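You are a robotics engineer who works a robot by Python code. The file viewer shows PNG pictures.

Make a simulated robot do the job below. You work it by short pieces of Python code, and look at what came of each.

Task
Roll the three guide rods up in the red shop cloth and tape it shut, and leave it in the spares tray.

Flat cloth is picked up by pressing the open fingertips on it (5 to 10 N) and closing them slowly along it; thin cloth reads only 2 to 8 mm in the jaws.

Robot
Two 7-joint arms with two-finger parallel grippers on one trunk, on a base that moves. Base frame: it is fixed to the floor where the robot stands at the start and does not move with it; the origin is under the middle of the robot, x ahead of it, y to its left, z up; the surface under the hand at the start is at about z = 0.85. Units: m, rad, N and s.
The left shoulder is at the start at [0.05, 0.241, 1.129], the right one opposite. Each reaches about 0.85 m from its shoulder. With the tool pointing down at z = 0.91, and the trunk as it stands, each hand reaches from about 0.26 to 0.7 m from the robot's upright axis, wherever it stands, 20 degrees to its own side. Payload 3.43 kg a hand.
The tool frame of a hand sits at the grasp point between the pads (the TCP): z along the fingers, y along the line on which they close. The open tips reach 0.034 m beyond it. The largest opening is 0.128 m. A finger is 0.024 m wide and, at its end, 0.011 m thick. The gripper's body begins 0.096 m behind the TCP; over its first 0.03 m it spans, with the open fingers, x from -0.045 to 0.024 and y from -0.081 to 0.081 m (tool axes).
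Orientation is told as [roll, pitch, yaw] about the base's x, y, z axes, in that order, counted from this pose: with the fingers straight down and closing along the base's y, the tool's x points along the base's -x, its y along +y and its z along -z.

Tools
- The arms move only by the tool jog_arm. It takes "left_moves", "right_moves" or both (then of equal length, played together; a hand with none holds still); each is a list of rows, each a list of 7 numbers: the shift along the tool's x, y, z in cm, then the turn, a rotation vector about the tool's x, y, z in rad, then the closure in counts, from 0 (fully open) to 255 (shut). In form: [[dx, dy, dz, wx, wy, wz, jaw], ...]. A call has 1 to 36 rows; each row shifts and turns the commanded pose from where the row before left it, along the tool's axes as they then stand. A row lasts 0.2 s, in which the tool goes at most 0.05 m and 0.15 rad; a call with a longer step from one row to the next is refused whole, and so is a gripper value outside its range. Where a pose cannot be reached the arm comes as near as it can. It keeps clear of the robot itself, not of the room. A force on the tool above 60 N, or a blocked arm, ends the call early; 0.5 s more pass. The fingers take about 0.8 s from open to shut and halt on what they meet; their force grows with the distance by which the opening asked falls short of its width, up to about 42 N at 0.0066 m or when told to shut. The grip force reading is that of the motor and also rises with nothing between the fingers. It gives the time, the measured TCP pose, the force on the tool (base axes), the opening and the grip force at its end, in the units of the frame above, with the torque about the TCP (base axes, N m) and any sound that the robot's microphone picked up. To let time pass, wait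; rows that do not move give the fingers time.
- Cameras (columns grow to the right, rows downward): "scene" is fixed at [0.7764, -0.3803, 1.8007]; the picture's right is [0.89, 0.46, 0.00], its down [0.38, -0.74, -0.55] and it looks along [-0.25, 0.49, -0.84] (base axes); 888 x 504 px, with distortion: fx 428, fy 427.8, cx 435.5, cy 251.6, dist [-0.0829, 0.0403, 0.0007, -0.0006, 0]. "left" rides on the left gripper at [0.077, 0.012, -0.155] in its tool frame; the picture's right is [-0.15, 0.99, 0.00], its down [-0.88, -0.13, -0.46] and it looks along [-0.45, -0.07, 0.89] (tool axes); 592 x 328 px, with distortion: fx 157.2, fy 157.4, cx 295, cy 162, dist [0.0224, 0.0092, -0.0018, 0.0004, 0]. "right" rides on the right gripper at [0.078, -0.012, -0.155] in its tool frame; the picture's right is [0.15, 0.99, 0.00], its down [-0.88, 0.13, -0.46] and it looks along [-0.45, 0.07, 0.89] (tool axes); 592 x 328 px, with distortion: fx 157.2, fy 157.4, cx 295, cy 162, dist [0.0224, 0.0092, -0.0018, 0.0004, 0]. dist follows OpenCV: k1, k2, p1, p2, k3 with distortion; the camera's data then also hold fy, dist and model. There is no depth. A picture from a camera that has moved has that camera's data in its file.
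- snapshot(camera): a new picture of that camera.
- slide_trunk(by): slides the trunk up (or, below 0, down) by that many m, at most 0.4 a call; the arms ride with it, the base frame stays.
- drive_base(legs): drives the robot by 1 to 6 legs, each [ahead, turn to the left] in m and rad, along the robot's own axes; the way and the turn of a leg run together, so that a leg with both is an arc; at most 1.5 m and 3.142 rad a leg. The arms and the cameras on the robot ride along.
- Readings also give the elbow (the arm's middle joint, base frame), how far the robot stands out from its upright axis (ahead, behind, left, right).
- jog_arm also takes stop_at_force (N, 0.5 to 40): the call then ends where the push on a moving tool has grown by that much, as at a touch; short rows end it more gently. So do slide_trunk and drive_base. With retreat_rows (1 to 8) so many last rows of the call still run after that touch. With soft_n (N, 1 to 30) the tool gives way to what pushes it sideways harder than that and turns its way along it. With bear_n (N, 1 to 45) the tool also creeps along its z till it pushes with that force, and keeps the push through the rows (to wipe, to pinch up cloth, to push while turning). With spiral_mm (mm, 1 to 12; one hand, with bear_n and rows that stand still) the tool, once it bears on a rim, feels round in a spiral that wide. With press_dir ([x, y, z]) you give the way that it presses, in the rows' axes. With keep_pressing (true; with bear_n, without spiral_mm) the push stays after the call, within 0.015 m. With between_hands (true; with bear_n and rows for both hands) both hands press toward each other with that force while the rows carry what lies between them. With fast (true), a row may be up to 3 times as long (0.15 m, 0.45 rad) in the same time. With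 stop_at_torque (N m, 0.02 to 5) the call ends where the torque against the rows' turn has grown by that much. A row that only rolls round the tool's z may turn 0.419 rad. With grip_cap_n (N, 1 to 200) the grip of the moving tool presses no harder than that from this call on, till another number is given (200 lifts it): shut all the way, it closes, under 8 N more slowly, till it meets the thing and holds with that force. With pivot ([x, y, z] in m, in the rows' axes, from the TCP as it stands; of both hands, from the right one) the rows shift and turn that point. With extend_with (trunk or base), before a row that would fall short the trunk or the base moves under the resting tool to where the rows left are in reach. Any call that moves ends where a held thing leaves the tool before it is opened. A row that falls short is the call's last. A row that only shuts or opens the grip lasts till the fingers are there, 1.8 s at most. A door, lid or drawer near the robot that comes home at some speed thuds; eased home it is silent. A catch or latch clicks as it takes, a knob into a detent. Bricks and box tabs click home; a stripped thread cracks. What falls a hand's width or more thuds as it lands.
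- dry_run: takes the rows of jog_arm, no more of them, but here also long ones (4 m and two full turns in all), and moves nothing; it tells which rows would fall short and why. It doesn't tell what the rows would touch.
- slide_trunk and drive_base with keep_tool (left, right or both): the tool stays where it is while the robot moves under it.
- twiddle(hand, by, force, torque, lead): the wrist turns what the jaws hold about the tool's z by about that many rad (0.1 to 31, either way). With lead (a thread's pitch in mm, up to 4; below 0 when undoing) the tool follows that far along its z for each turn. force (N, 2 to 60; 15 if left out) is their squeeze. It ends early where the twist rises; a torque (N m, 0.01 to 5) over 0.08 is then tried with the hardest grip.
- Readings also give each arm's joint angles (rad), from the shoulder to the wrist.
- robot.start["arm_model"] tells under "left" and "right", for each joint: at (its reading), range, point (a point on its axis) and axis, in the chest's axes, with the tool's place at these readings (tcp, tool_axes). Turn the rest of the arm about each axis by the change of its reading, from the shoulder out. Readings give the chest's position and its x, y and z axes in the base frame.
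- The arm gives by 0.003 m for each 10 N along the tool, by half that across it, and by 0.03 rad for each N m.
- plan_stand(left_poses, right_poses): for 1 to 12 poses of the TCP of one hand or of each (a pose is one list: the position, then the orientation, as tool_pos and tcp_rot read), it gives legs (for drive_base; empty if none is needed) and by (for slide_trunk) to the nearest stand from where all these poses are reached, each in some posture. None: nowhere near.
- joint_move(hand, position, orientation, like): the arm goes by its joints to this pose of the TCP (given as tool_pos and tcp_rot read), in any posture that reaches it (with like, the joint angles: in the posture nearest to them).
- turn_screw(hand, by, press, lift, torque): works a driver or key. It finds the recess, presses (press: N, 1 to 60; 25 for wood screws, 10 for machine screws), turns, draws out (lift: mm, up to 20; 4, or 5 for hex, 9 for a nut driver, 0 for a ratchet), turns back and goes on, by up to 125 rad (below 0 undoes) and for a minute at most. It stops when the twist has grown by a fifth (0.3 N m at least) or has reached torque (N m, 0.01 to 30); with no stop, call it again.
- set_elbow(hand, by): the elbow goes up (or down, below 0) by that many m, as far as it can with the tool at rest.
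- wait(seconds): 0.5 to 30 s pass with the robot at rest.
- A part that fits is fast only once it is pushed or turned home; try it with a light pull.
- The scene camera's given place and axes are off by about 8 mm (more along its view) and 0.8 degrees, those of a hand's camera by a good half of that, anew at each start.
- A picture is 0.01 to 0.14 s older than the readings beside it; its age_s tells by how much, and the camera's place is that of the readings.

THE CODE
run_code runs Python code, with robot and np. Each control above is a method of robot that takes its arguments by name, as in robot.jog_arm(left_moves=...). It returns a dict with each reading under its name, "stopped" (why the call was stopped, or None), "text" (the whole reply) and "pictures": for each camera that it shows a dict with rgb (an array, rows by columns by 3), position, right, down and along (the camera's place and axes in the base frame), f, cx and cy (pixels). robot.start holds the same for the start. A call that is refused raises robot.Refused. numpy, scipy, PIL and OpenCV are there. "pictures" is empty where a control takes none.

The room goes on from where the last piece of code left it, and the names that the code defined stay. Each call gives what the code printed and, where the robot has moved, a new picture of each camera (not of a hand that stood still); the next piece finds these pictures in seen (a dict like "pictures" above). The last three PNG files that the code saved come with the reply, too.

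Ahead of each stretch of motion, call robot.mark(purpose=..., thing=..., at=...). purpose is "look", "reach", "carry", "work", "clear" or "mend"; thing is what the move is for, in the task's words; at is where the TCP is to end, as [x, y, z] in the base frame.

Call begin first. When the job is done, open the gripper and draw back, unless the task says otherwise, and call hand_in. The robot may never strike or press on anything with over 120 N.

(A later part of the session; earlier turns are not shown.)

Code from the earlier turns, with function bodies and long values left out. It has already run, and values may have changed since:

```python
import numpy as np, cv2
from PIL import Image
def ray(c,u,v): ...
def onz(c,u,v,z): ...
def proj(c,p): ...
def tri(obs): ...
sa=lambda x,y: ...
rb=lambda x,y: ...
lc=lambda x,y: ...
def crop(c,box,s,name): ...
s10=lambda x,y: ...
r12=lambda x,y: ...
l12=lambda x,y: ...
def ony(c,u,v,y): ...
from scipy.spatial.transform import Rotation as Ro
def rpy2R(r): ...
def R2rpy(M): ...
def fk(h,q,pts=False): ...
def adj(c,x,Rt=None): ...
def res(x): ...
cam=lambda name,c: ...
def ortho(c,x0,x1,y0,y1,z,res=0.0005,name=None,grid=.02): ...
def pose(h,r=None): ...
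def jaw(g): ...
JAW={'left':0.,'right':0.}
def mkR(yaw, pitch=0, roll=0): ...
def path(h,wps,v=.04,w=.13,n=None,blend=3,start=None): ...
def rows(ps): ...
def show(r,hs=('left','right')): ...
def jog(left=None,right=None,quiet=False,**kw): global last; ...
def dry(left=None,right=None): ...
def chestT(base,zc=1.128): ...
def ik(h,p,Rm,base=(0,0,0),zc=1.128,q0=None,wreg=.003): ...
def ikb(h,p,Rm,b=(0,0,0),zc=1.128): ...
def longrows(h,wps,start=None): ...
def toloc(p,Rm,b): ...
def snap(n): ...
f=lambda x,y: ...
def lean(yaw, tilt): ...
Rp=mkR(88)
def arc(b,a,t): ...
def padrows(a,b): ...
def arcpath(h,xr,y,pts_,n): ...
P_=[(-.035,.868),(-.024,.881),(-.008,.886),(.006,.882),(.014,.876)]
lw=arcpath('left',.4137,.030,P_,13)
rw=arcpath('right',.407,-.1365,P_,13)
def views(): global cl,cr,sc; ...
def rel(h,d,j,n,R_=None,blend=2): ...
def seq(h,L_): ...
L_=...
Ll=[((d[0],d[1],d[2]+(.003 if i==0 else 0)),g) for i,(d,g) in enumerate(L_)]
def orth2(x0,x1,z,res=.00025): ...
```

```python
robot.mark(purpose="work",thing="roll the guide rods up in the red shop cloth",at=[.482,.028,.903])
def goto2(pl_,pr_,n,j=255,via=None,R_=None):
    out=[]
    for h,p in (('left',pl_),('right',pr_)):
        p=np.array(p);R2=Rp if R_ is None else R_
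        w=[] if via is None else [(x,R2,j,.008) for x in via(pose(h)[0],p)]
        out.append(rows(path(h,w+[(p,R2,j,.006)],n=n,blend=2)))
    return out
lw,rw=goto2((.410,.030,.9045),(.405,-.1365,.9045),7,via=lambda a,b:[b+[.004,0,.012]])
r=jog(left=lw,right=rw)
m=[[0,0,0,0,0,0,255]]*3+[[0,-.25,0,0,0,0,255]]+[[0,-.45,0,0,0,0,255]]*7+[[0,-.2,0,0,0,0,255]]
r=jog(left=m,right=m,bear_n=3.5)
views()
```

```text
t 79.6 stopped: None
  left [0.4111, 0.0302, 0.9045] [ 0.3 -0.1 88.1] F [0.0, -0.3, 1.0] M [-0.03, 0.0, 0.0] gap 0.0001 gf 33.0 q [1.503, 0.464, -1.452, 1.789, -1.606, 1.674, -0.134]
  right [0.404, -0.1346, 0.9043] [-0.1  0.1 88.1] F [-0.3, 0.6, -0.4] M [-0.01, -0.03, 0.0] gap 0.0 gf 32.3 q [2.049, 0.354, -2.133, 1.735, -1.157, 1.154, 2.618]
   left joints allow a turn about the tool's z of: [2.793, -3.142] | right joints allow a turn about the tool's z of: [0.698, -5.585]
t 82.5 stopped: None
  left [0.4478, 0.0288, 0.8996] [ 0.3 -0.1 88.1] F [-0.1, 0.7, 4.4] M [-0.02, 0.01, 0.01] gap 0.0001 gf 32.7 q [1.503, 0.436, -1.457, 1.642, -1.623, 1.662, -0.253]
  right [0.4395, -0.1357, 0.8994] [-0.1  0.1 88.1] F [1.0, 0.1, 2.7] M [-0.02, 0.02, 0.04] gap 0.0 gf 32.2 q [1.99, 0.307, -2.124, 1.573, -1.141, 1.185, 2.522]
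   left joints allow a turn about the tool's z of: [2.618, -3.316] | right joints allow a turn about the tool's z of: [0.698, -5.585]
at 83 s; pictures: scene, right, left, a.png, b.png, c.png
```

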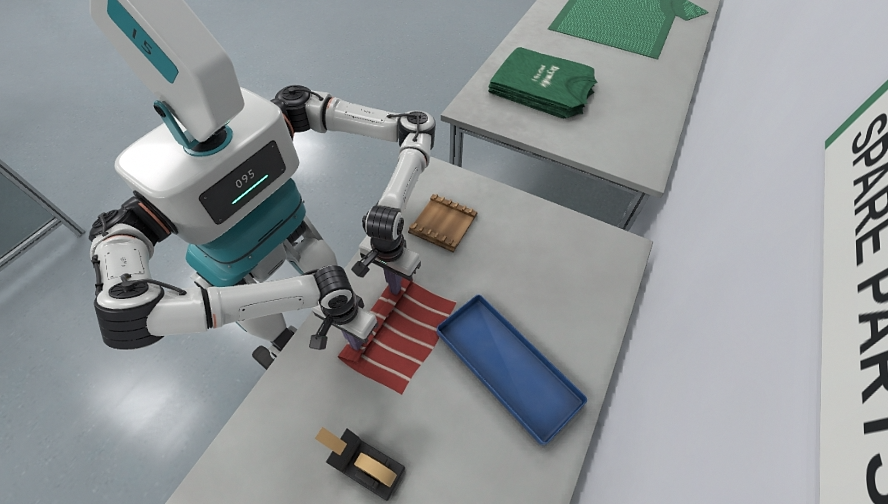

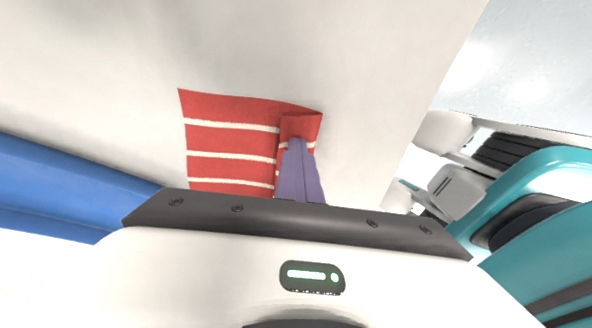

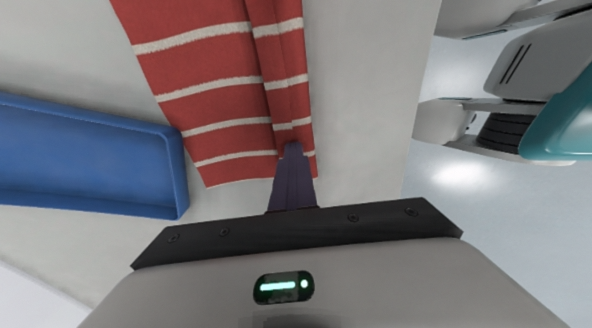

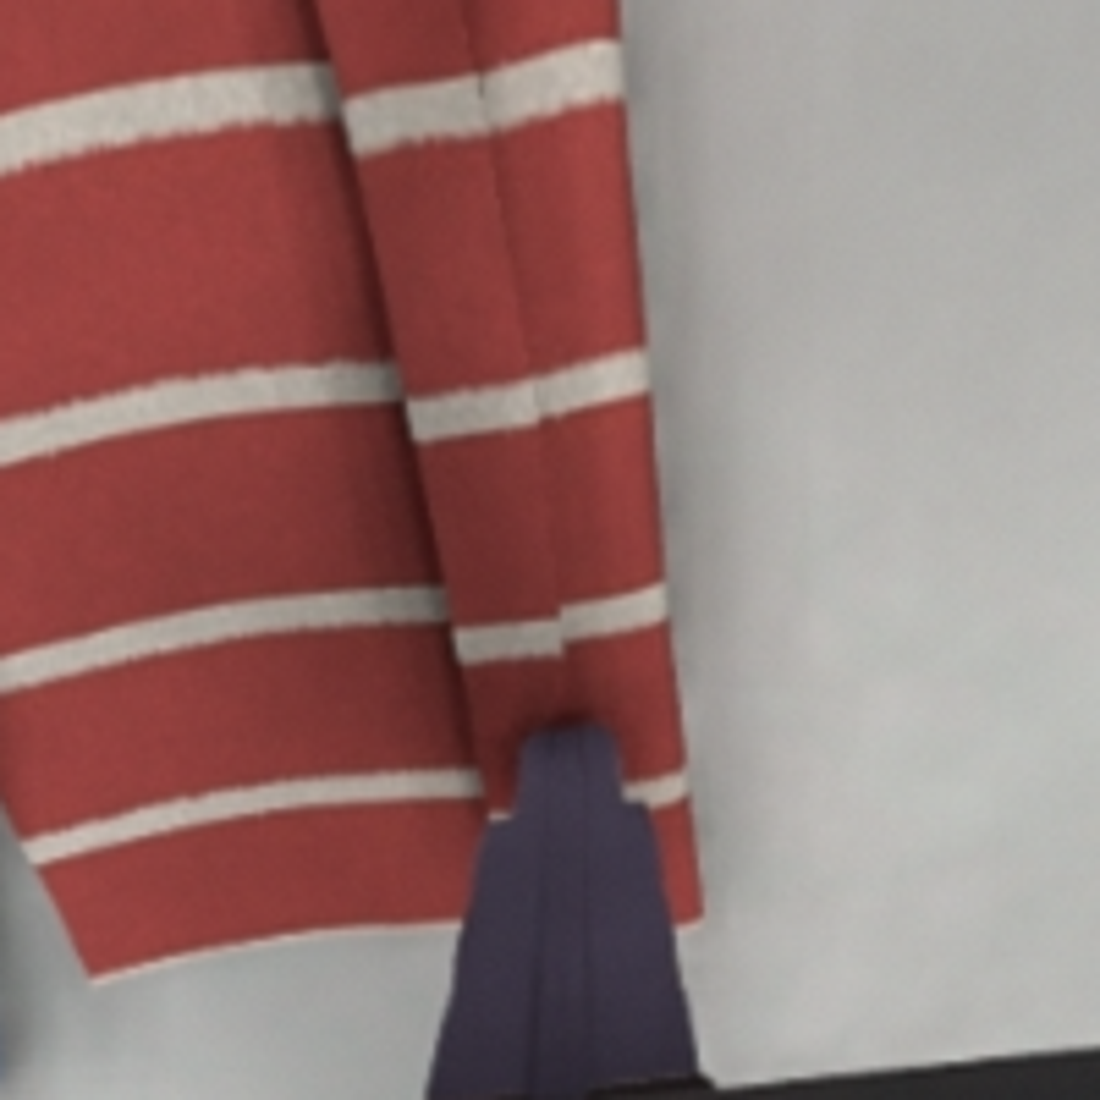

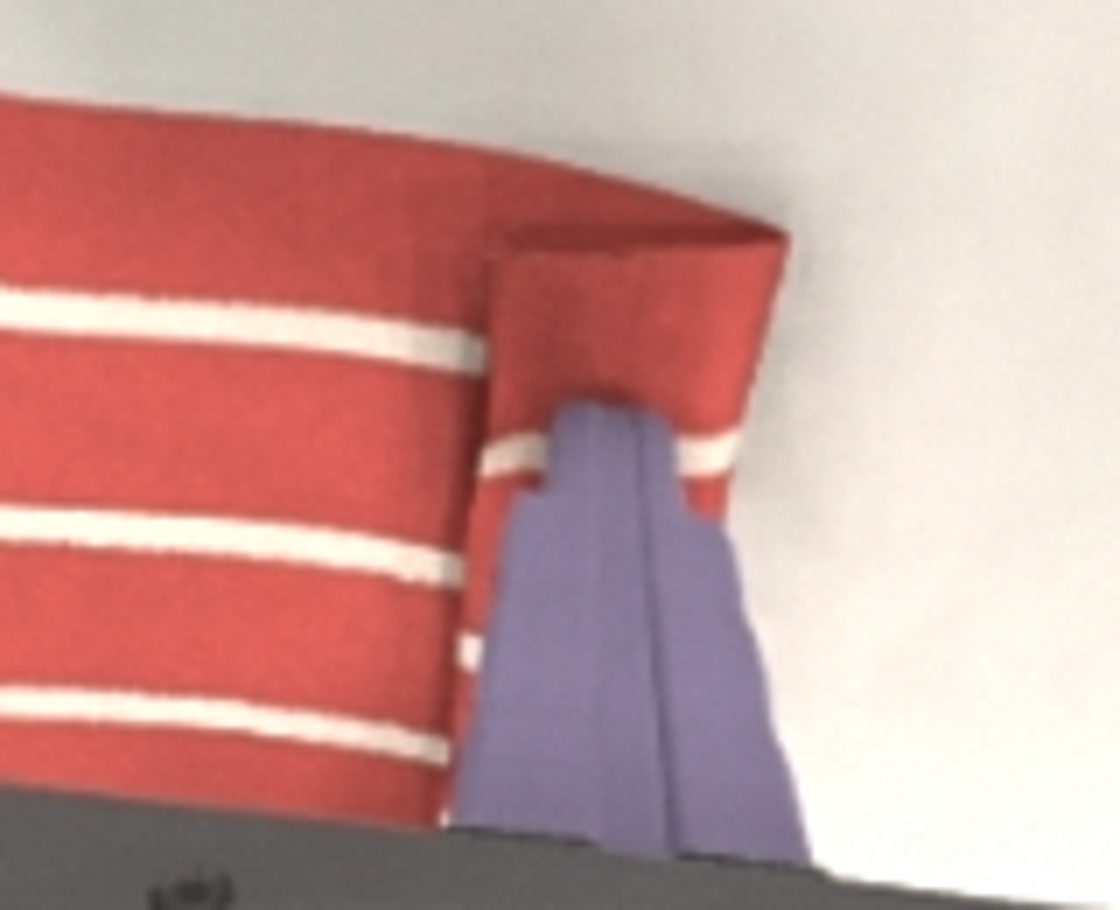

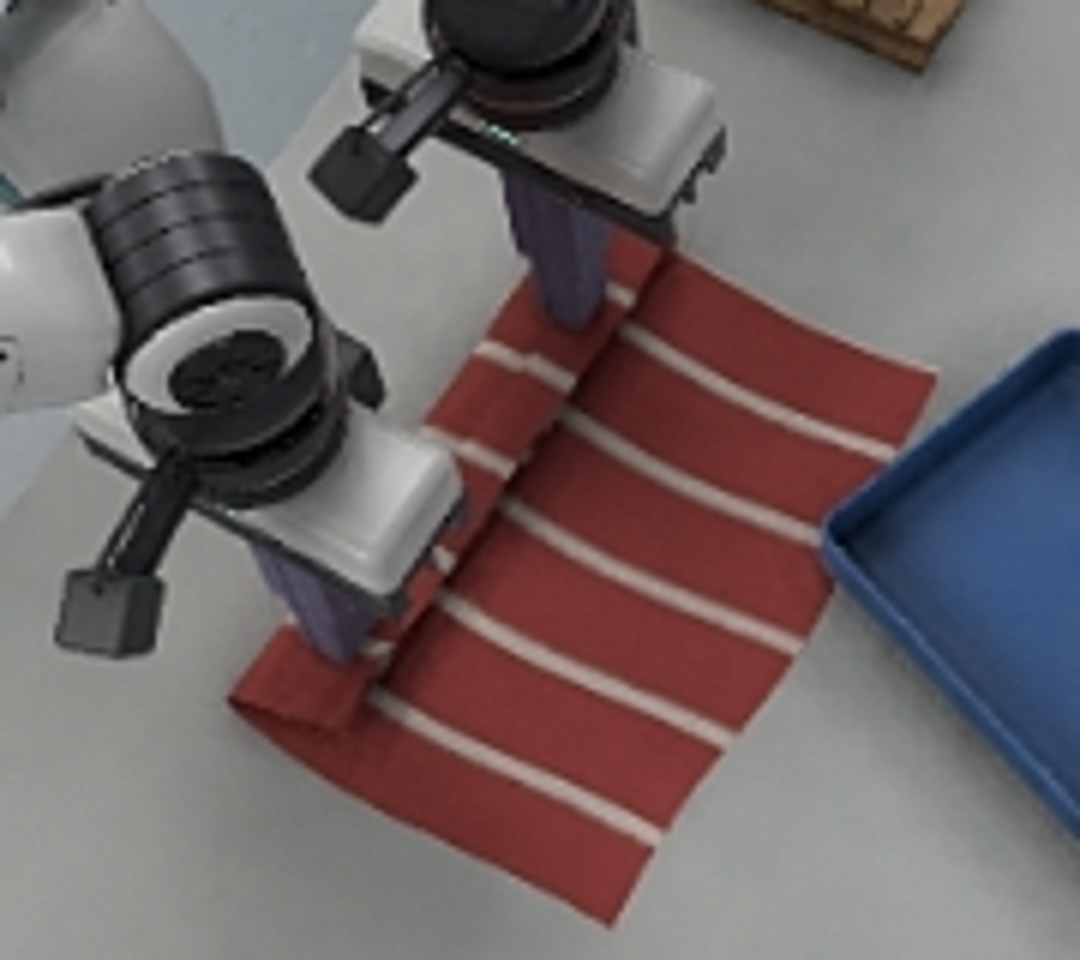

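```python
m=[[0,-.25,0,0,0,0,255]]+[[0,-.45,0,0,0,0,255]]*6+[[0,-.25,0,0,0,0,255]]
r=jog(left=m,right=m,bear_n=3.5)
views()
```

```text
t 84.7 stopped: None
  left [0.4795, 0.0275, 0.8995] [ 0.2 -0.1 88.1] F [0.3, 0.0, 2.0] M [0.01, 0.05, 0.01] gap 0.0001 gf 32.8 q [1.51, 0.4, -1.459, 1.503, -1.63, 1.658, -0.356]
  right [0.4713, -0.1368, 0.8987] [ 0.   0.1 88.1] F [-0.9, -0.6, 5.1] M [0.02, 0.02, -0.01] gap 0.0 gf 32.5 q [1.939, 0.257, -2.107, 1.405, -1.122, 1.229, 2.426]
   left joints allow a turn about the tool's z of: [2.618, -3.316] | right joints allow a turn about the tool's z of: [0.698, -5.411]
at 85 s; pictures: scene, right, left, a.png, b.png, c.png
```

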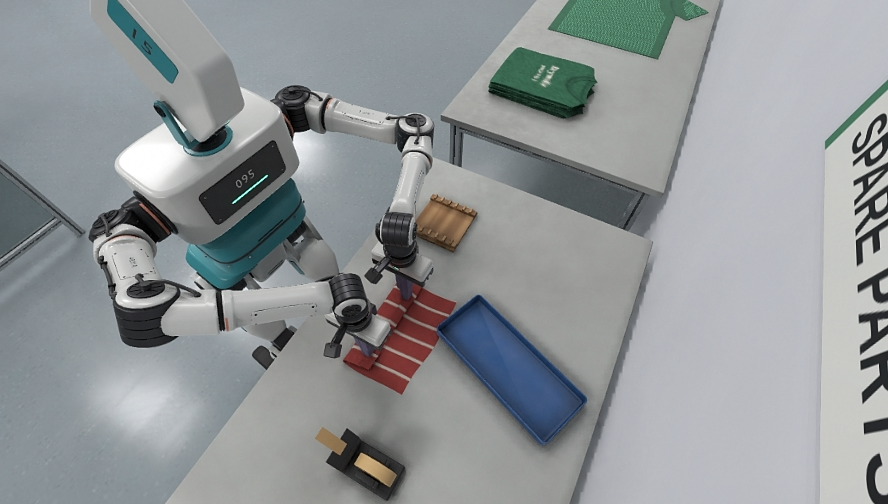

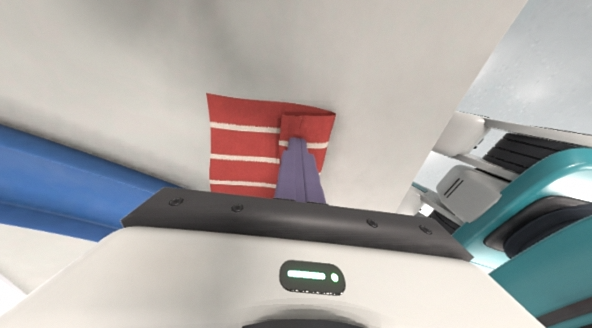

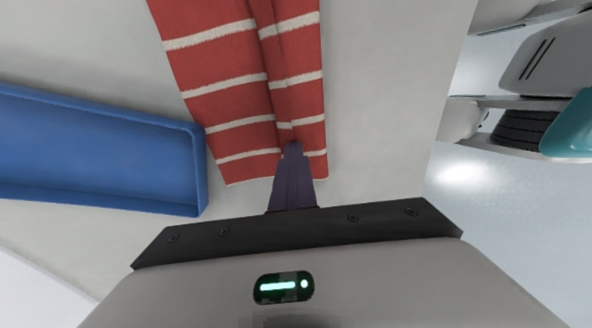

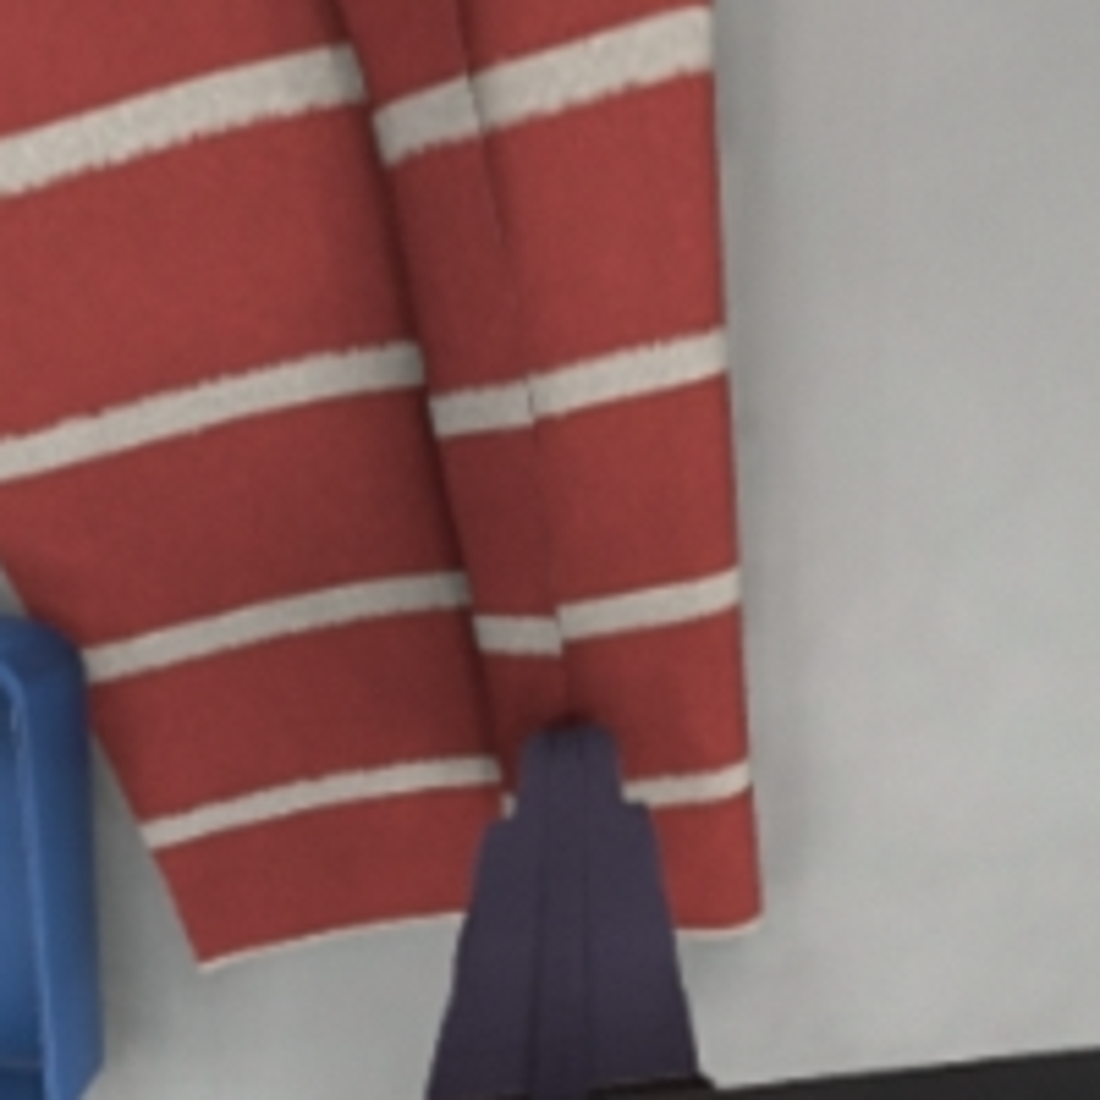

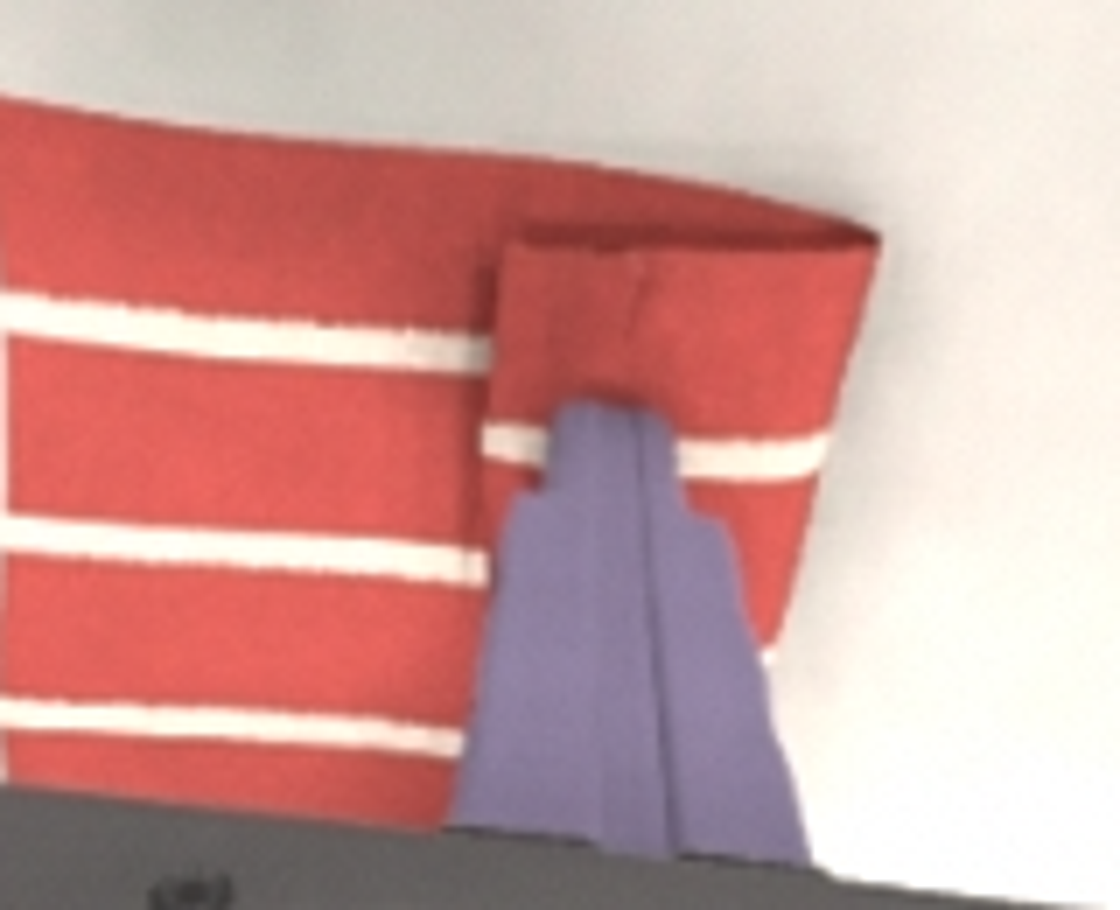

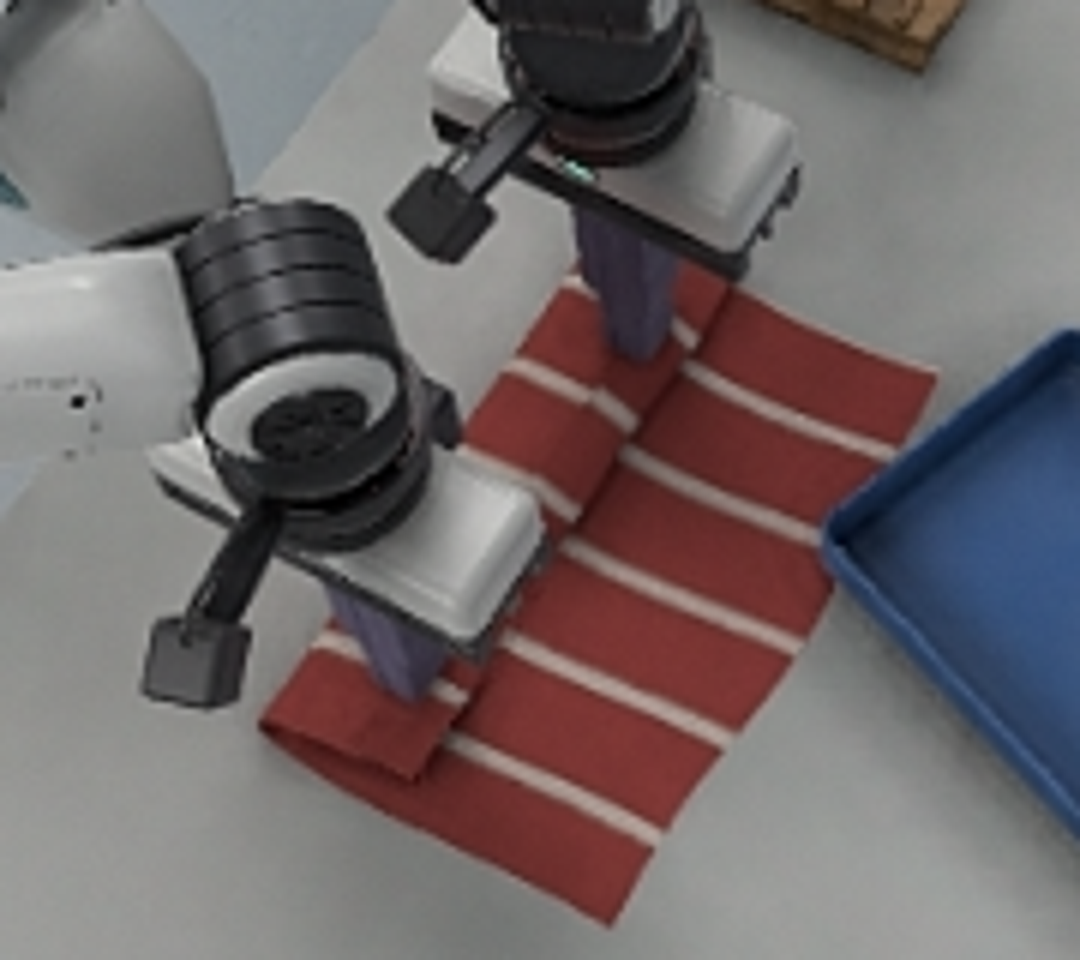

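```python
fa=lambda x,y:(190+(x+.5)/5.5-.5,10+(y+.5)/5.5-.5)
fb=lambda x,y:(210+(x+.5)/7-.5,80+(y+.5)/7-.5)
fc=lambda x,y:(300+(x+.5)/6-.5,240+(y+.5)/6-.5)
print('apex s2',tri([(cl,*fa(476,632)),(sc,*fc(637,422))]))
print('tail s2',tri([(cl,*fa(560,635)),(sc,*fc(596,395))]))
print('apex s3',tri([(cl,*fa(434,418)),(sc,*fc(578,514))]))
print('flat s2 far end',tri([(cl,*fa(88,668)),(sc,*fc(824,538))]))
print('apex corner',tri([(cr,*fb(503,243)),(sc,*fc(418,781))]))
print('flat corner',tri([(cr,*fb(-18,96)),(sc,*fc(612,927))]))
orth2(.42,.53,.858)
```

```text
apex s2 (array([ 0.4949, -0.008 ,  0.8666]), [0.0007, 0.0007])
tail s2 (array([ 0.4765, -0.0066,  0.873 ]), [0.0002, 0.0002])
apex s3 (array([ 0.493 , -0.0506,  0.8619]), [0.0008, 0.0008])
flat s2 far end (array([ 0.5835, -0.0149,  0.8593]), [0.0003, 0.0003])
apex corner (array([ 0.4944, -0.1759,  0.8661]), [0.0022, 0.0022])
flat corner (array([ 0.583 , -0.1872,  0.8545]), [0.0017, 0.0017])
at 85 s; pictures: d.png
```

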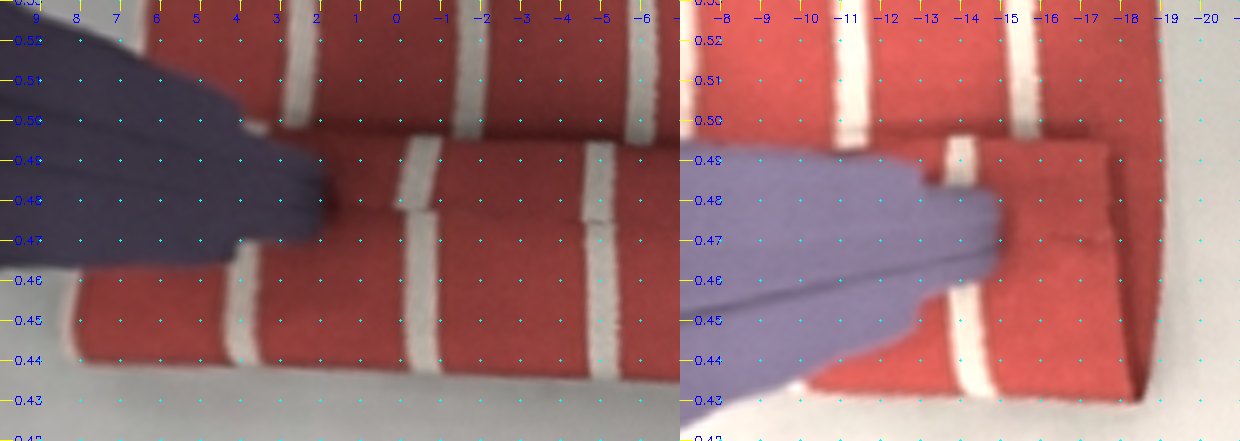

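```python
robot.mark(purpose="work",thing="tuck the hem of the red shop cloth under the guide rods",at=[.467,.028,.893])
m=[[0,.3,0,0,0,0,255]]+[[0,.45,0,0,0,0,255]]*3+[[0,.15,0,0,0,0,255]]
r=jog(left=m,right=m,bear_n=3.5)
cl=snap('left');cr=snap('right');orth2(.41,.52,.858)
YAW=87.5;ex=np.array([np.cos(np.radians(YAW-90)),np.sin(np.radians(YAW-90)),0]);ey=np.array([-ex[1],ex[0],0]);ez=np.array([0,0,1.])
ZT=.8497
def Rt(th): return Ro.from_rotvec(ey*np.radians(th)).as_matrix()@mkR(YAW)
def tuckpose(O,g,th,Lx=.0095,Tz=.0146):
    t=np.radians(th);u=ex*np.cos(t)-ez*np.sin(t);w=-ex*np.sin(t)-ez*np.cos(t)
    Lc=np.array([O[0],O[1],ZT+Tz-g*np.sin(t)])+ex*Lx
    return Lc-u*g/2-.034*w,Rt(th)
OL=np.array([.465,.028]);OR=np.array([.457,-.1365])
def tk(h,O):
    p,Rm=tuckpose(O,.035,15);p2,R2=tuckpose(O+[.016,0],.019,23.4)
    return longrows(h,[(p+[0,0,.02],Rm,None),(p,Rm,None),(p2,R2,None)])
dry(left=tk('left',OL),right=tk('right',OR));print(tuckpose(OL,.035,15)[0])
```

```text
t 86.8 stopped: None
  left [0.4613, 0.0289, 0.901] [ 0.2 -0.2 88.2] F [0.3, 0.2, 2.4] M [0.01, -0.02, 0.0] gap 0.0001 gf 32.2 q [1.504, 0.422, -1.457, 1.583, -1.627, 1.662, -0.297]
  right [0.4545, -0.1375, 0.8993] [-0.2  0.1 88.1] F [1.4, 0.4, 3.6] M [0.02, -0.05, 0.0] gap 0.0 gf 32.5 q [1.967, 0.286, -2.114, 1.503, -1.138, 1.206, 2.484]
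   left joints allow a turn about the tool's z of: [2.618, -3.316] | right joints allow a turn about the tool's z of: [0.698, -5.585]
every row is in reach
[0.4664 0.0279 0.8926]
at 87 s; pictures: scene, right, left, d.png
```

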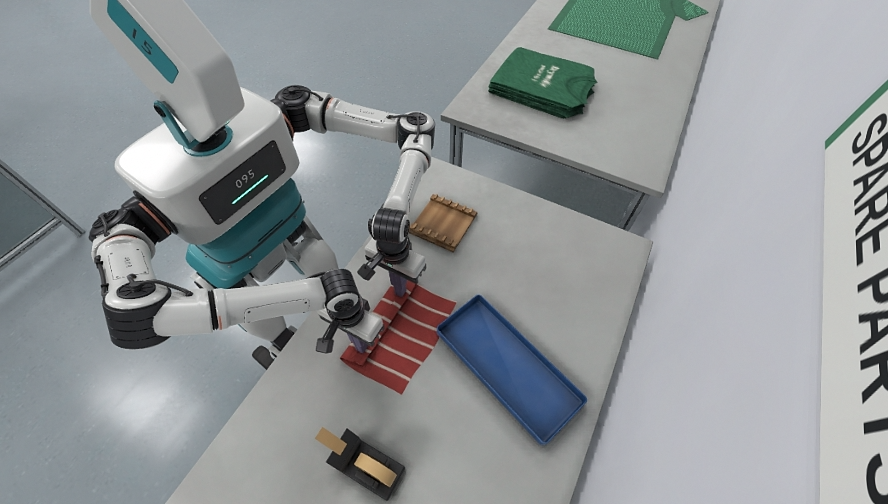

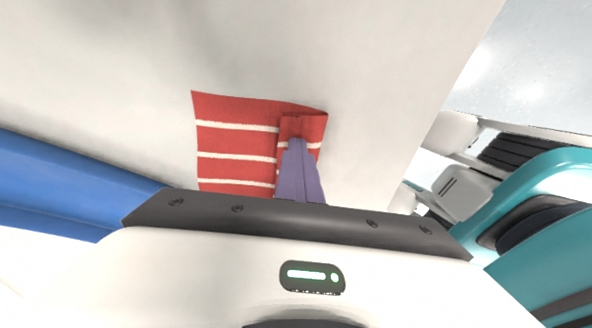

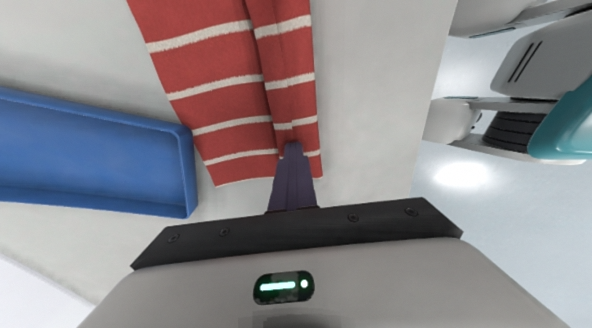

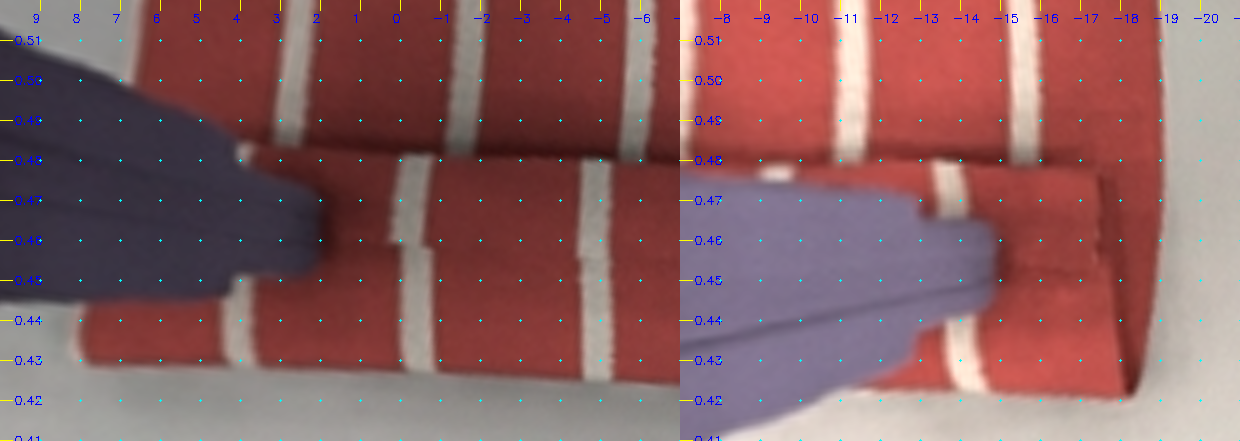

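```python
OL=np.array([.464,.028]);OR=np.array([.457,-.1365])
def hov(h,O):
    p,Rm=tuckpose(O,.035,15);p0=pose(h)[0]
    return rows(path(h,[(p0+[0,0,.009],None,None,.005),(p+[0,0,.02],Rm,jaw(.035),.005),(p+[0,0,.016],Rm,None,.004)],n=8,blend=2,w=.07))
r=jog(left=hov('left',OL),right=hov('right',OR))
views();orth2(.41,.52,.864)
```

```text
t 88.9 stopped: None
  left [0.4648, 0.0277, 0.9066] [15.2  0.  87.1] F [0.5, 0.0, -0.5] M [0.01, 0.03, -0.01] gap 0.0352 gf 0.1 q [1.494, 0.319, -1.424, 1.264, -1.445, 1.796, -0.497]
  right [0.4574, -0.1356, 0.9071] [15.3  0.  87.3] F [-0.7, -0.2, 0.0] M [0.0, 0.0, -0.02] gap 0.035 gf 0.0 q [1.848, 0.166, -2.063, 1.122, -0.941, 1.515, 2.269]
   left joints allow a turn about the tool's z of: [2.443, -3.491] | right joints allow a turn about the tool's z of: [0.873, -5.411]
at 89 s; pictures: scene, right, left, b.png, c.png, d.png
```

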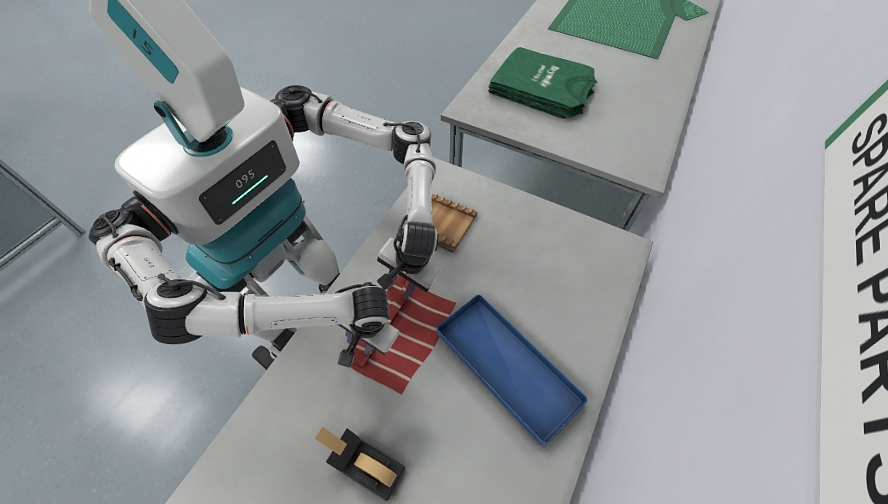

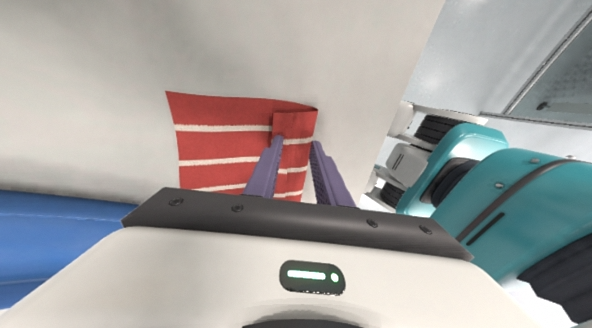

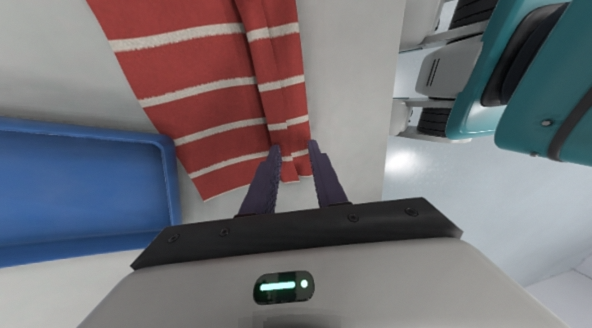

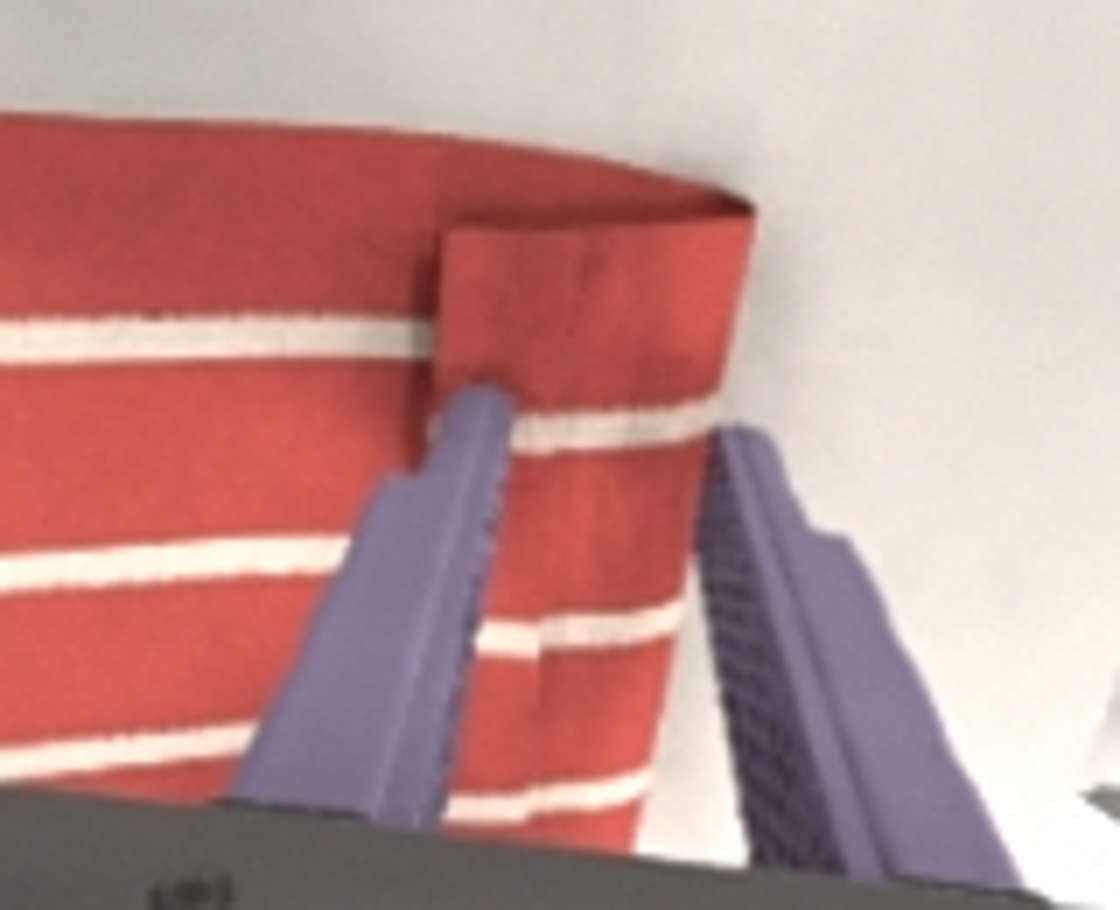

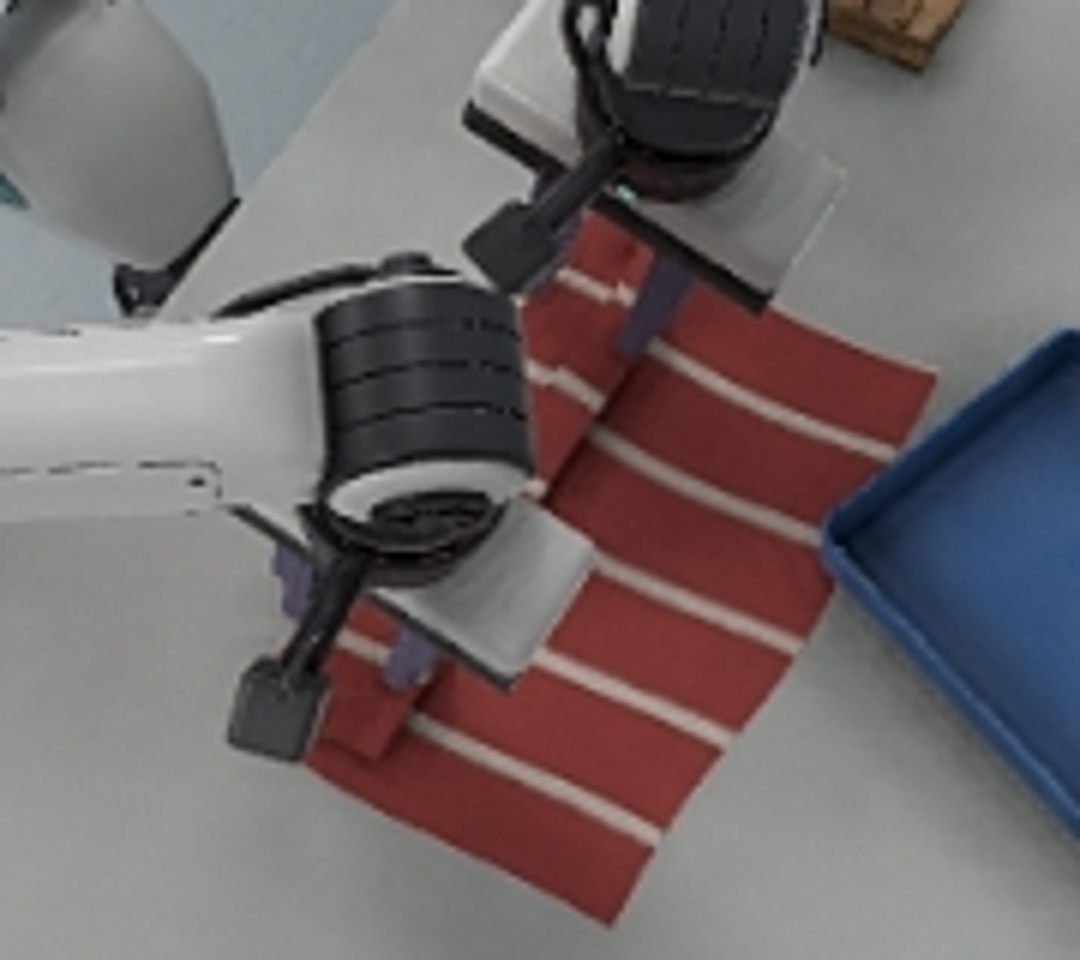

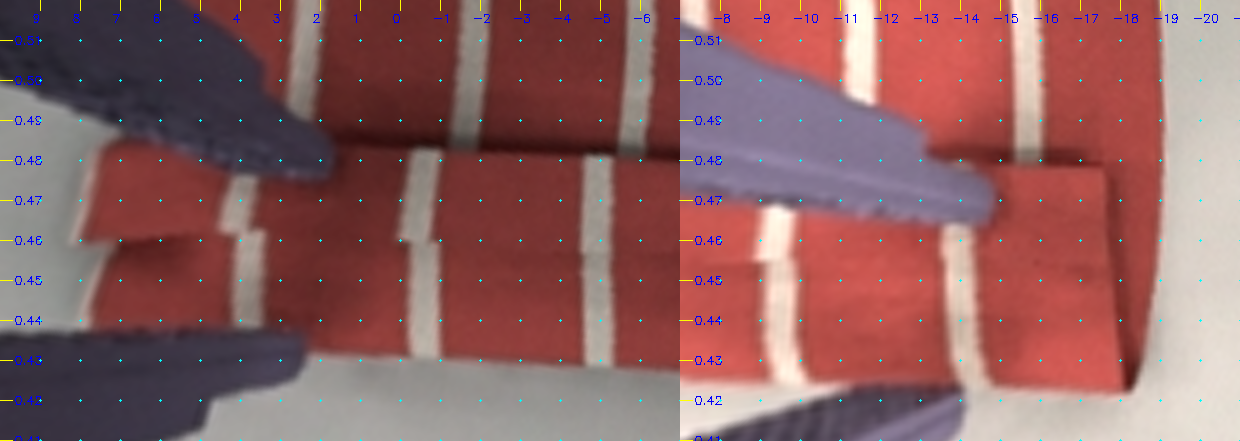

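```python
def seqR(h,ds,j=None):
    Rm=pose(h)[1];j=JAW[h] if j is None else j
    return [[*map(float,Rm.T@np.array(d)*100),0,0,0,int(round(j))] for d in ds]
dl=[(0.0002,0,-.002),(0.0002,0,-.0035),(0,0,-.0035),(0,0,-.003),(0,0,-.001)]
dr=[(0.0009,0,-.002),(0.0009,0,-.0035),(0,0,-.0035),(0,0,-.003),(0,0,-.0015)]
r=jog(left=seqR('left',dl),right=seqR('right',dr))
pd=[float(x) for x in pose('left')[1].T@np.array([0,0,-1.])]
z=[[0,0,0,0,0,0,JAW['left']]]*3
r=jog(left=z,right=z,bear_n=3.5,press_dir=pd)
views()
```

```text
t 90.3 stopped: None
  left [0.4661, 0.0274, 0.8938] [15.2  0.1 87.3] F [0.6, -0.2, 2.2] M [-0.01, 0.02, 0.0] gap 0.0354 gf 0.4 q [1.475, 0.319, -1.433, 1.262, -1.459, 1.775, -0.504]
  right [0.4587, -0.1351, 0.8936] [15.2  0.  87.2] F [0.6, -0.8, 0.4] M [0.01, -0.06, 0.02] gap 0.0351 gf 0.3 q [1.826, 0.161, -2.07, 1.112, -0.953, 1.496, 2.262]
   left joints allow a turn about the tool's z of: [2.443, -3.491] | right joints allow a turn about the tool's z of: [0.873, -5.236]
t 91.1 stopped: None
  left [0.4661, 0.0273, 0.8936] [15.2  0.1 87.3] F [2.3, 0.1, 4.6] M [0.0, 0.04, -0.04] gap 0.0354 gf 0.4 q [1.475, 0.319, -1.433, 1.26, -1.459, 1.775, -0.506]
  right [0.4601, -0.1362, 0.8924] [15.2  0.  87.1] F [0.2, 0.2, 2.7] M [-0.01, 0.05, 0.01] gap 0.0351 gf 0.2 q [1.822, 0.157, -2.072, 1.105, -0.953, 1.496, 2.26]
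   left_mean force: [0.89, 0.03, 2.88] | right_mean force: [0.4, 0.3, 1.47] | left joints allow a turn about the tool's z of: [2.443, -3.491] | right joints allow a turn about the tool's z of: [0.873, -5.236]
at 91 s; pictures: scene, right, left, a.png, b.png, c.png
```

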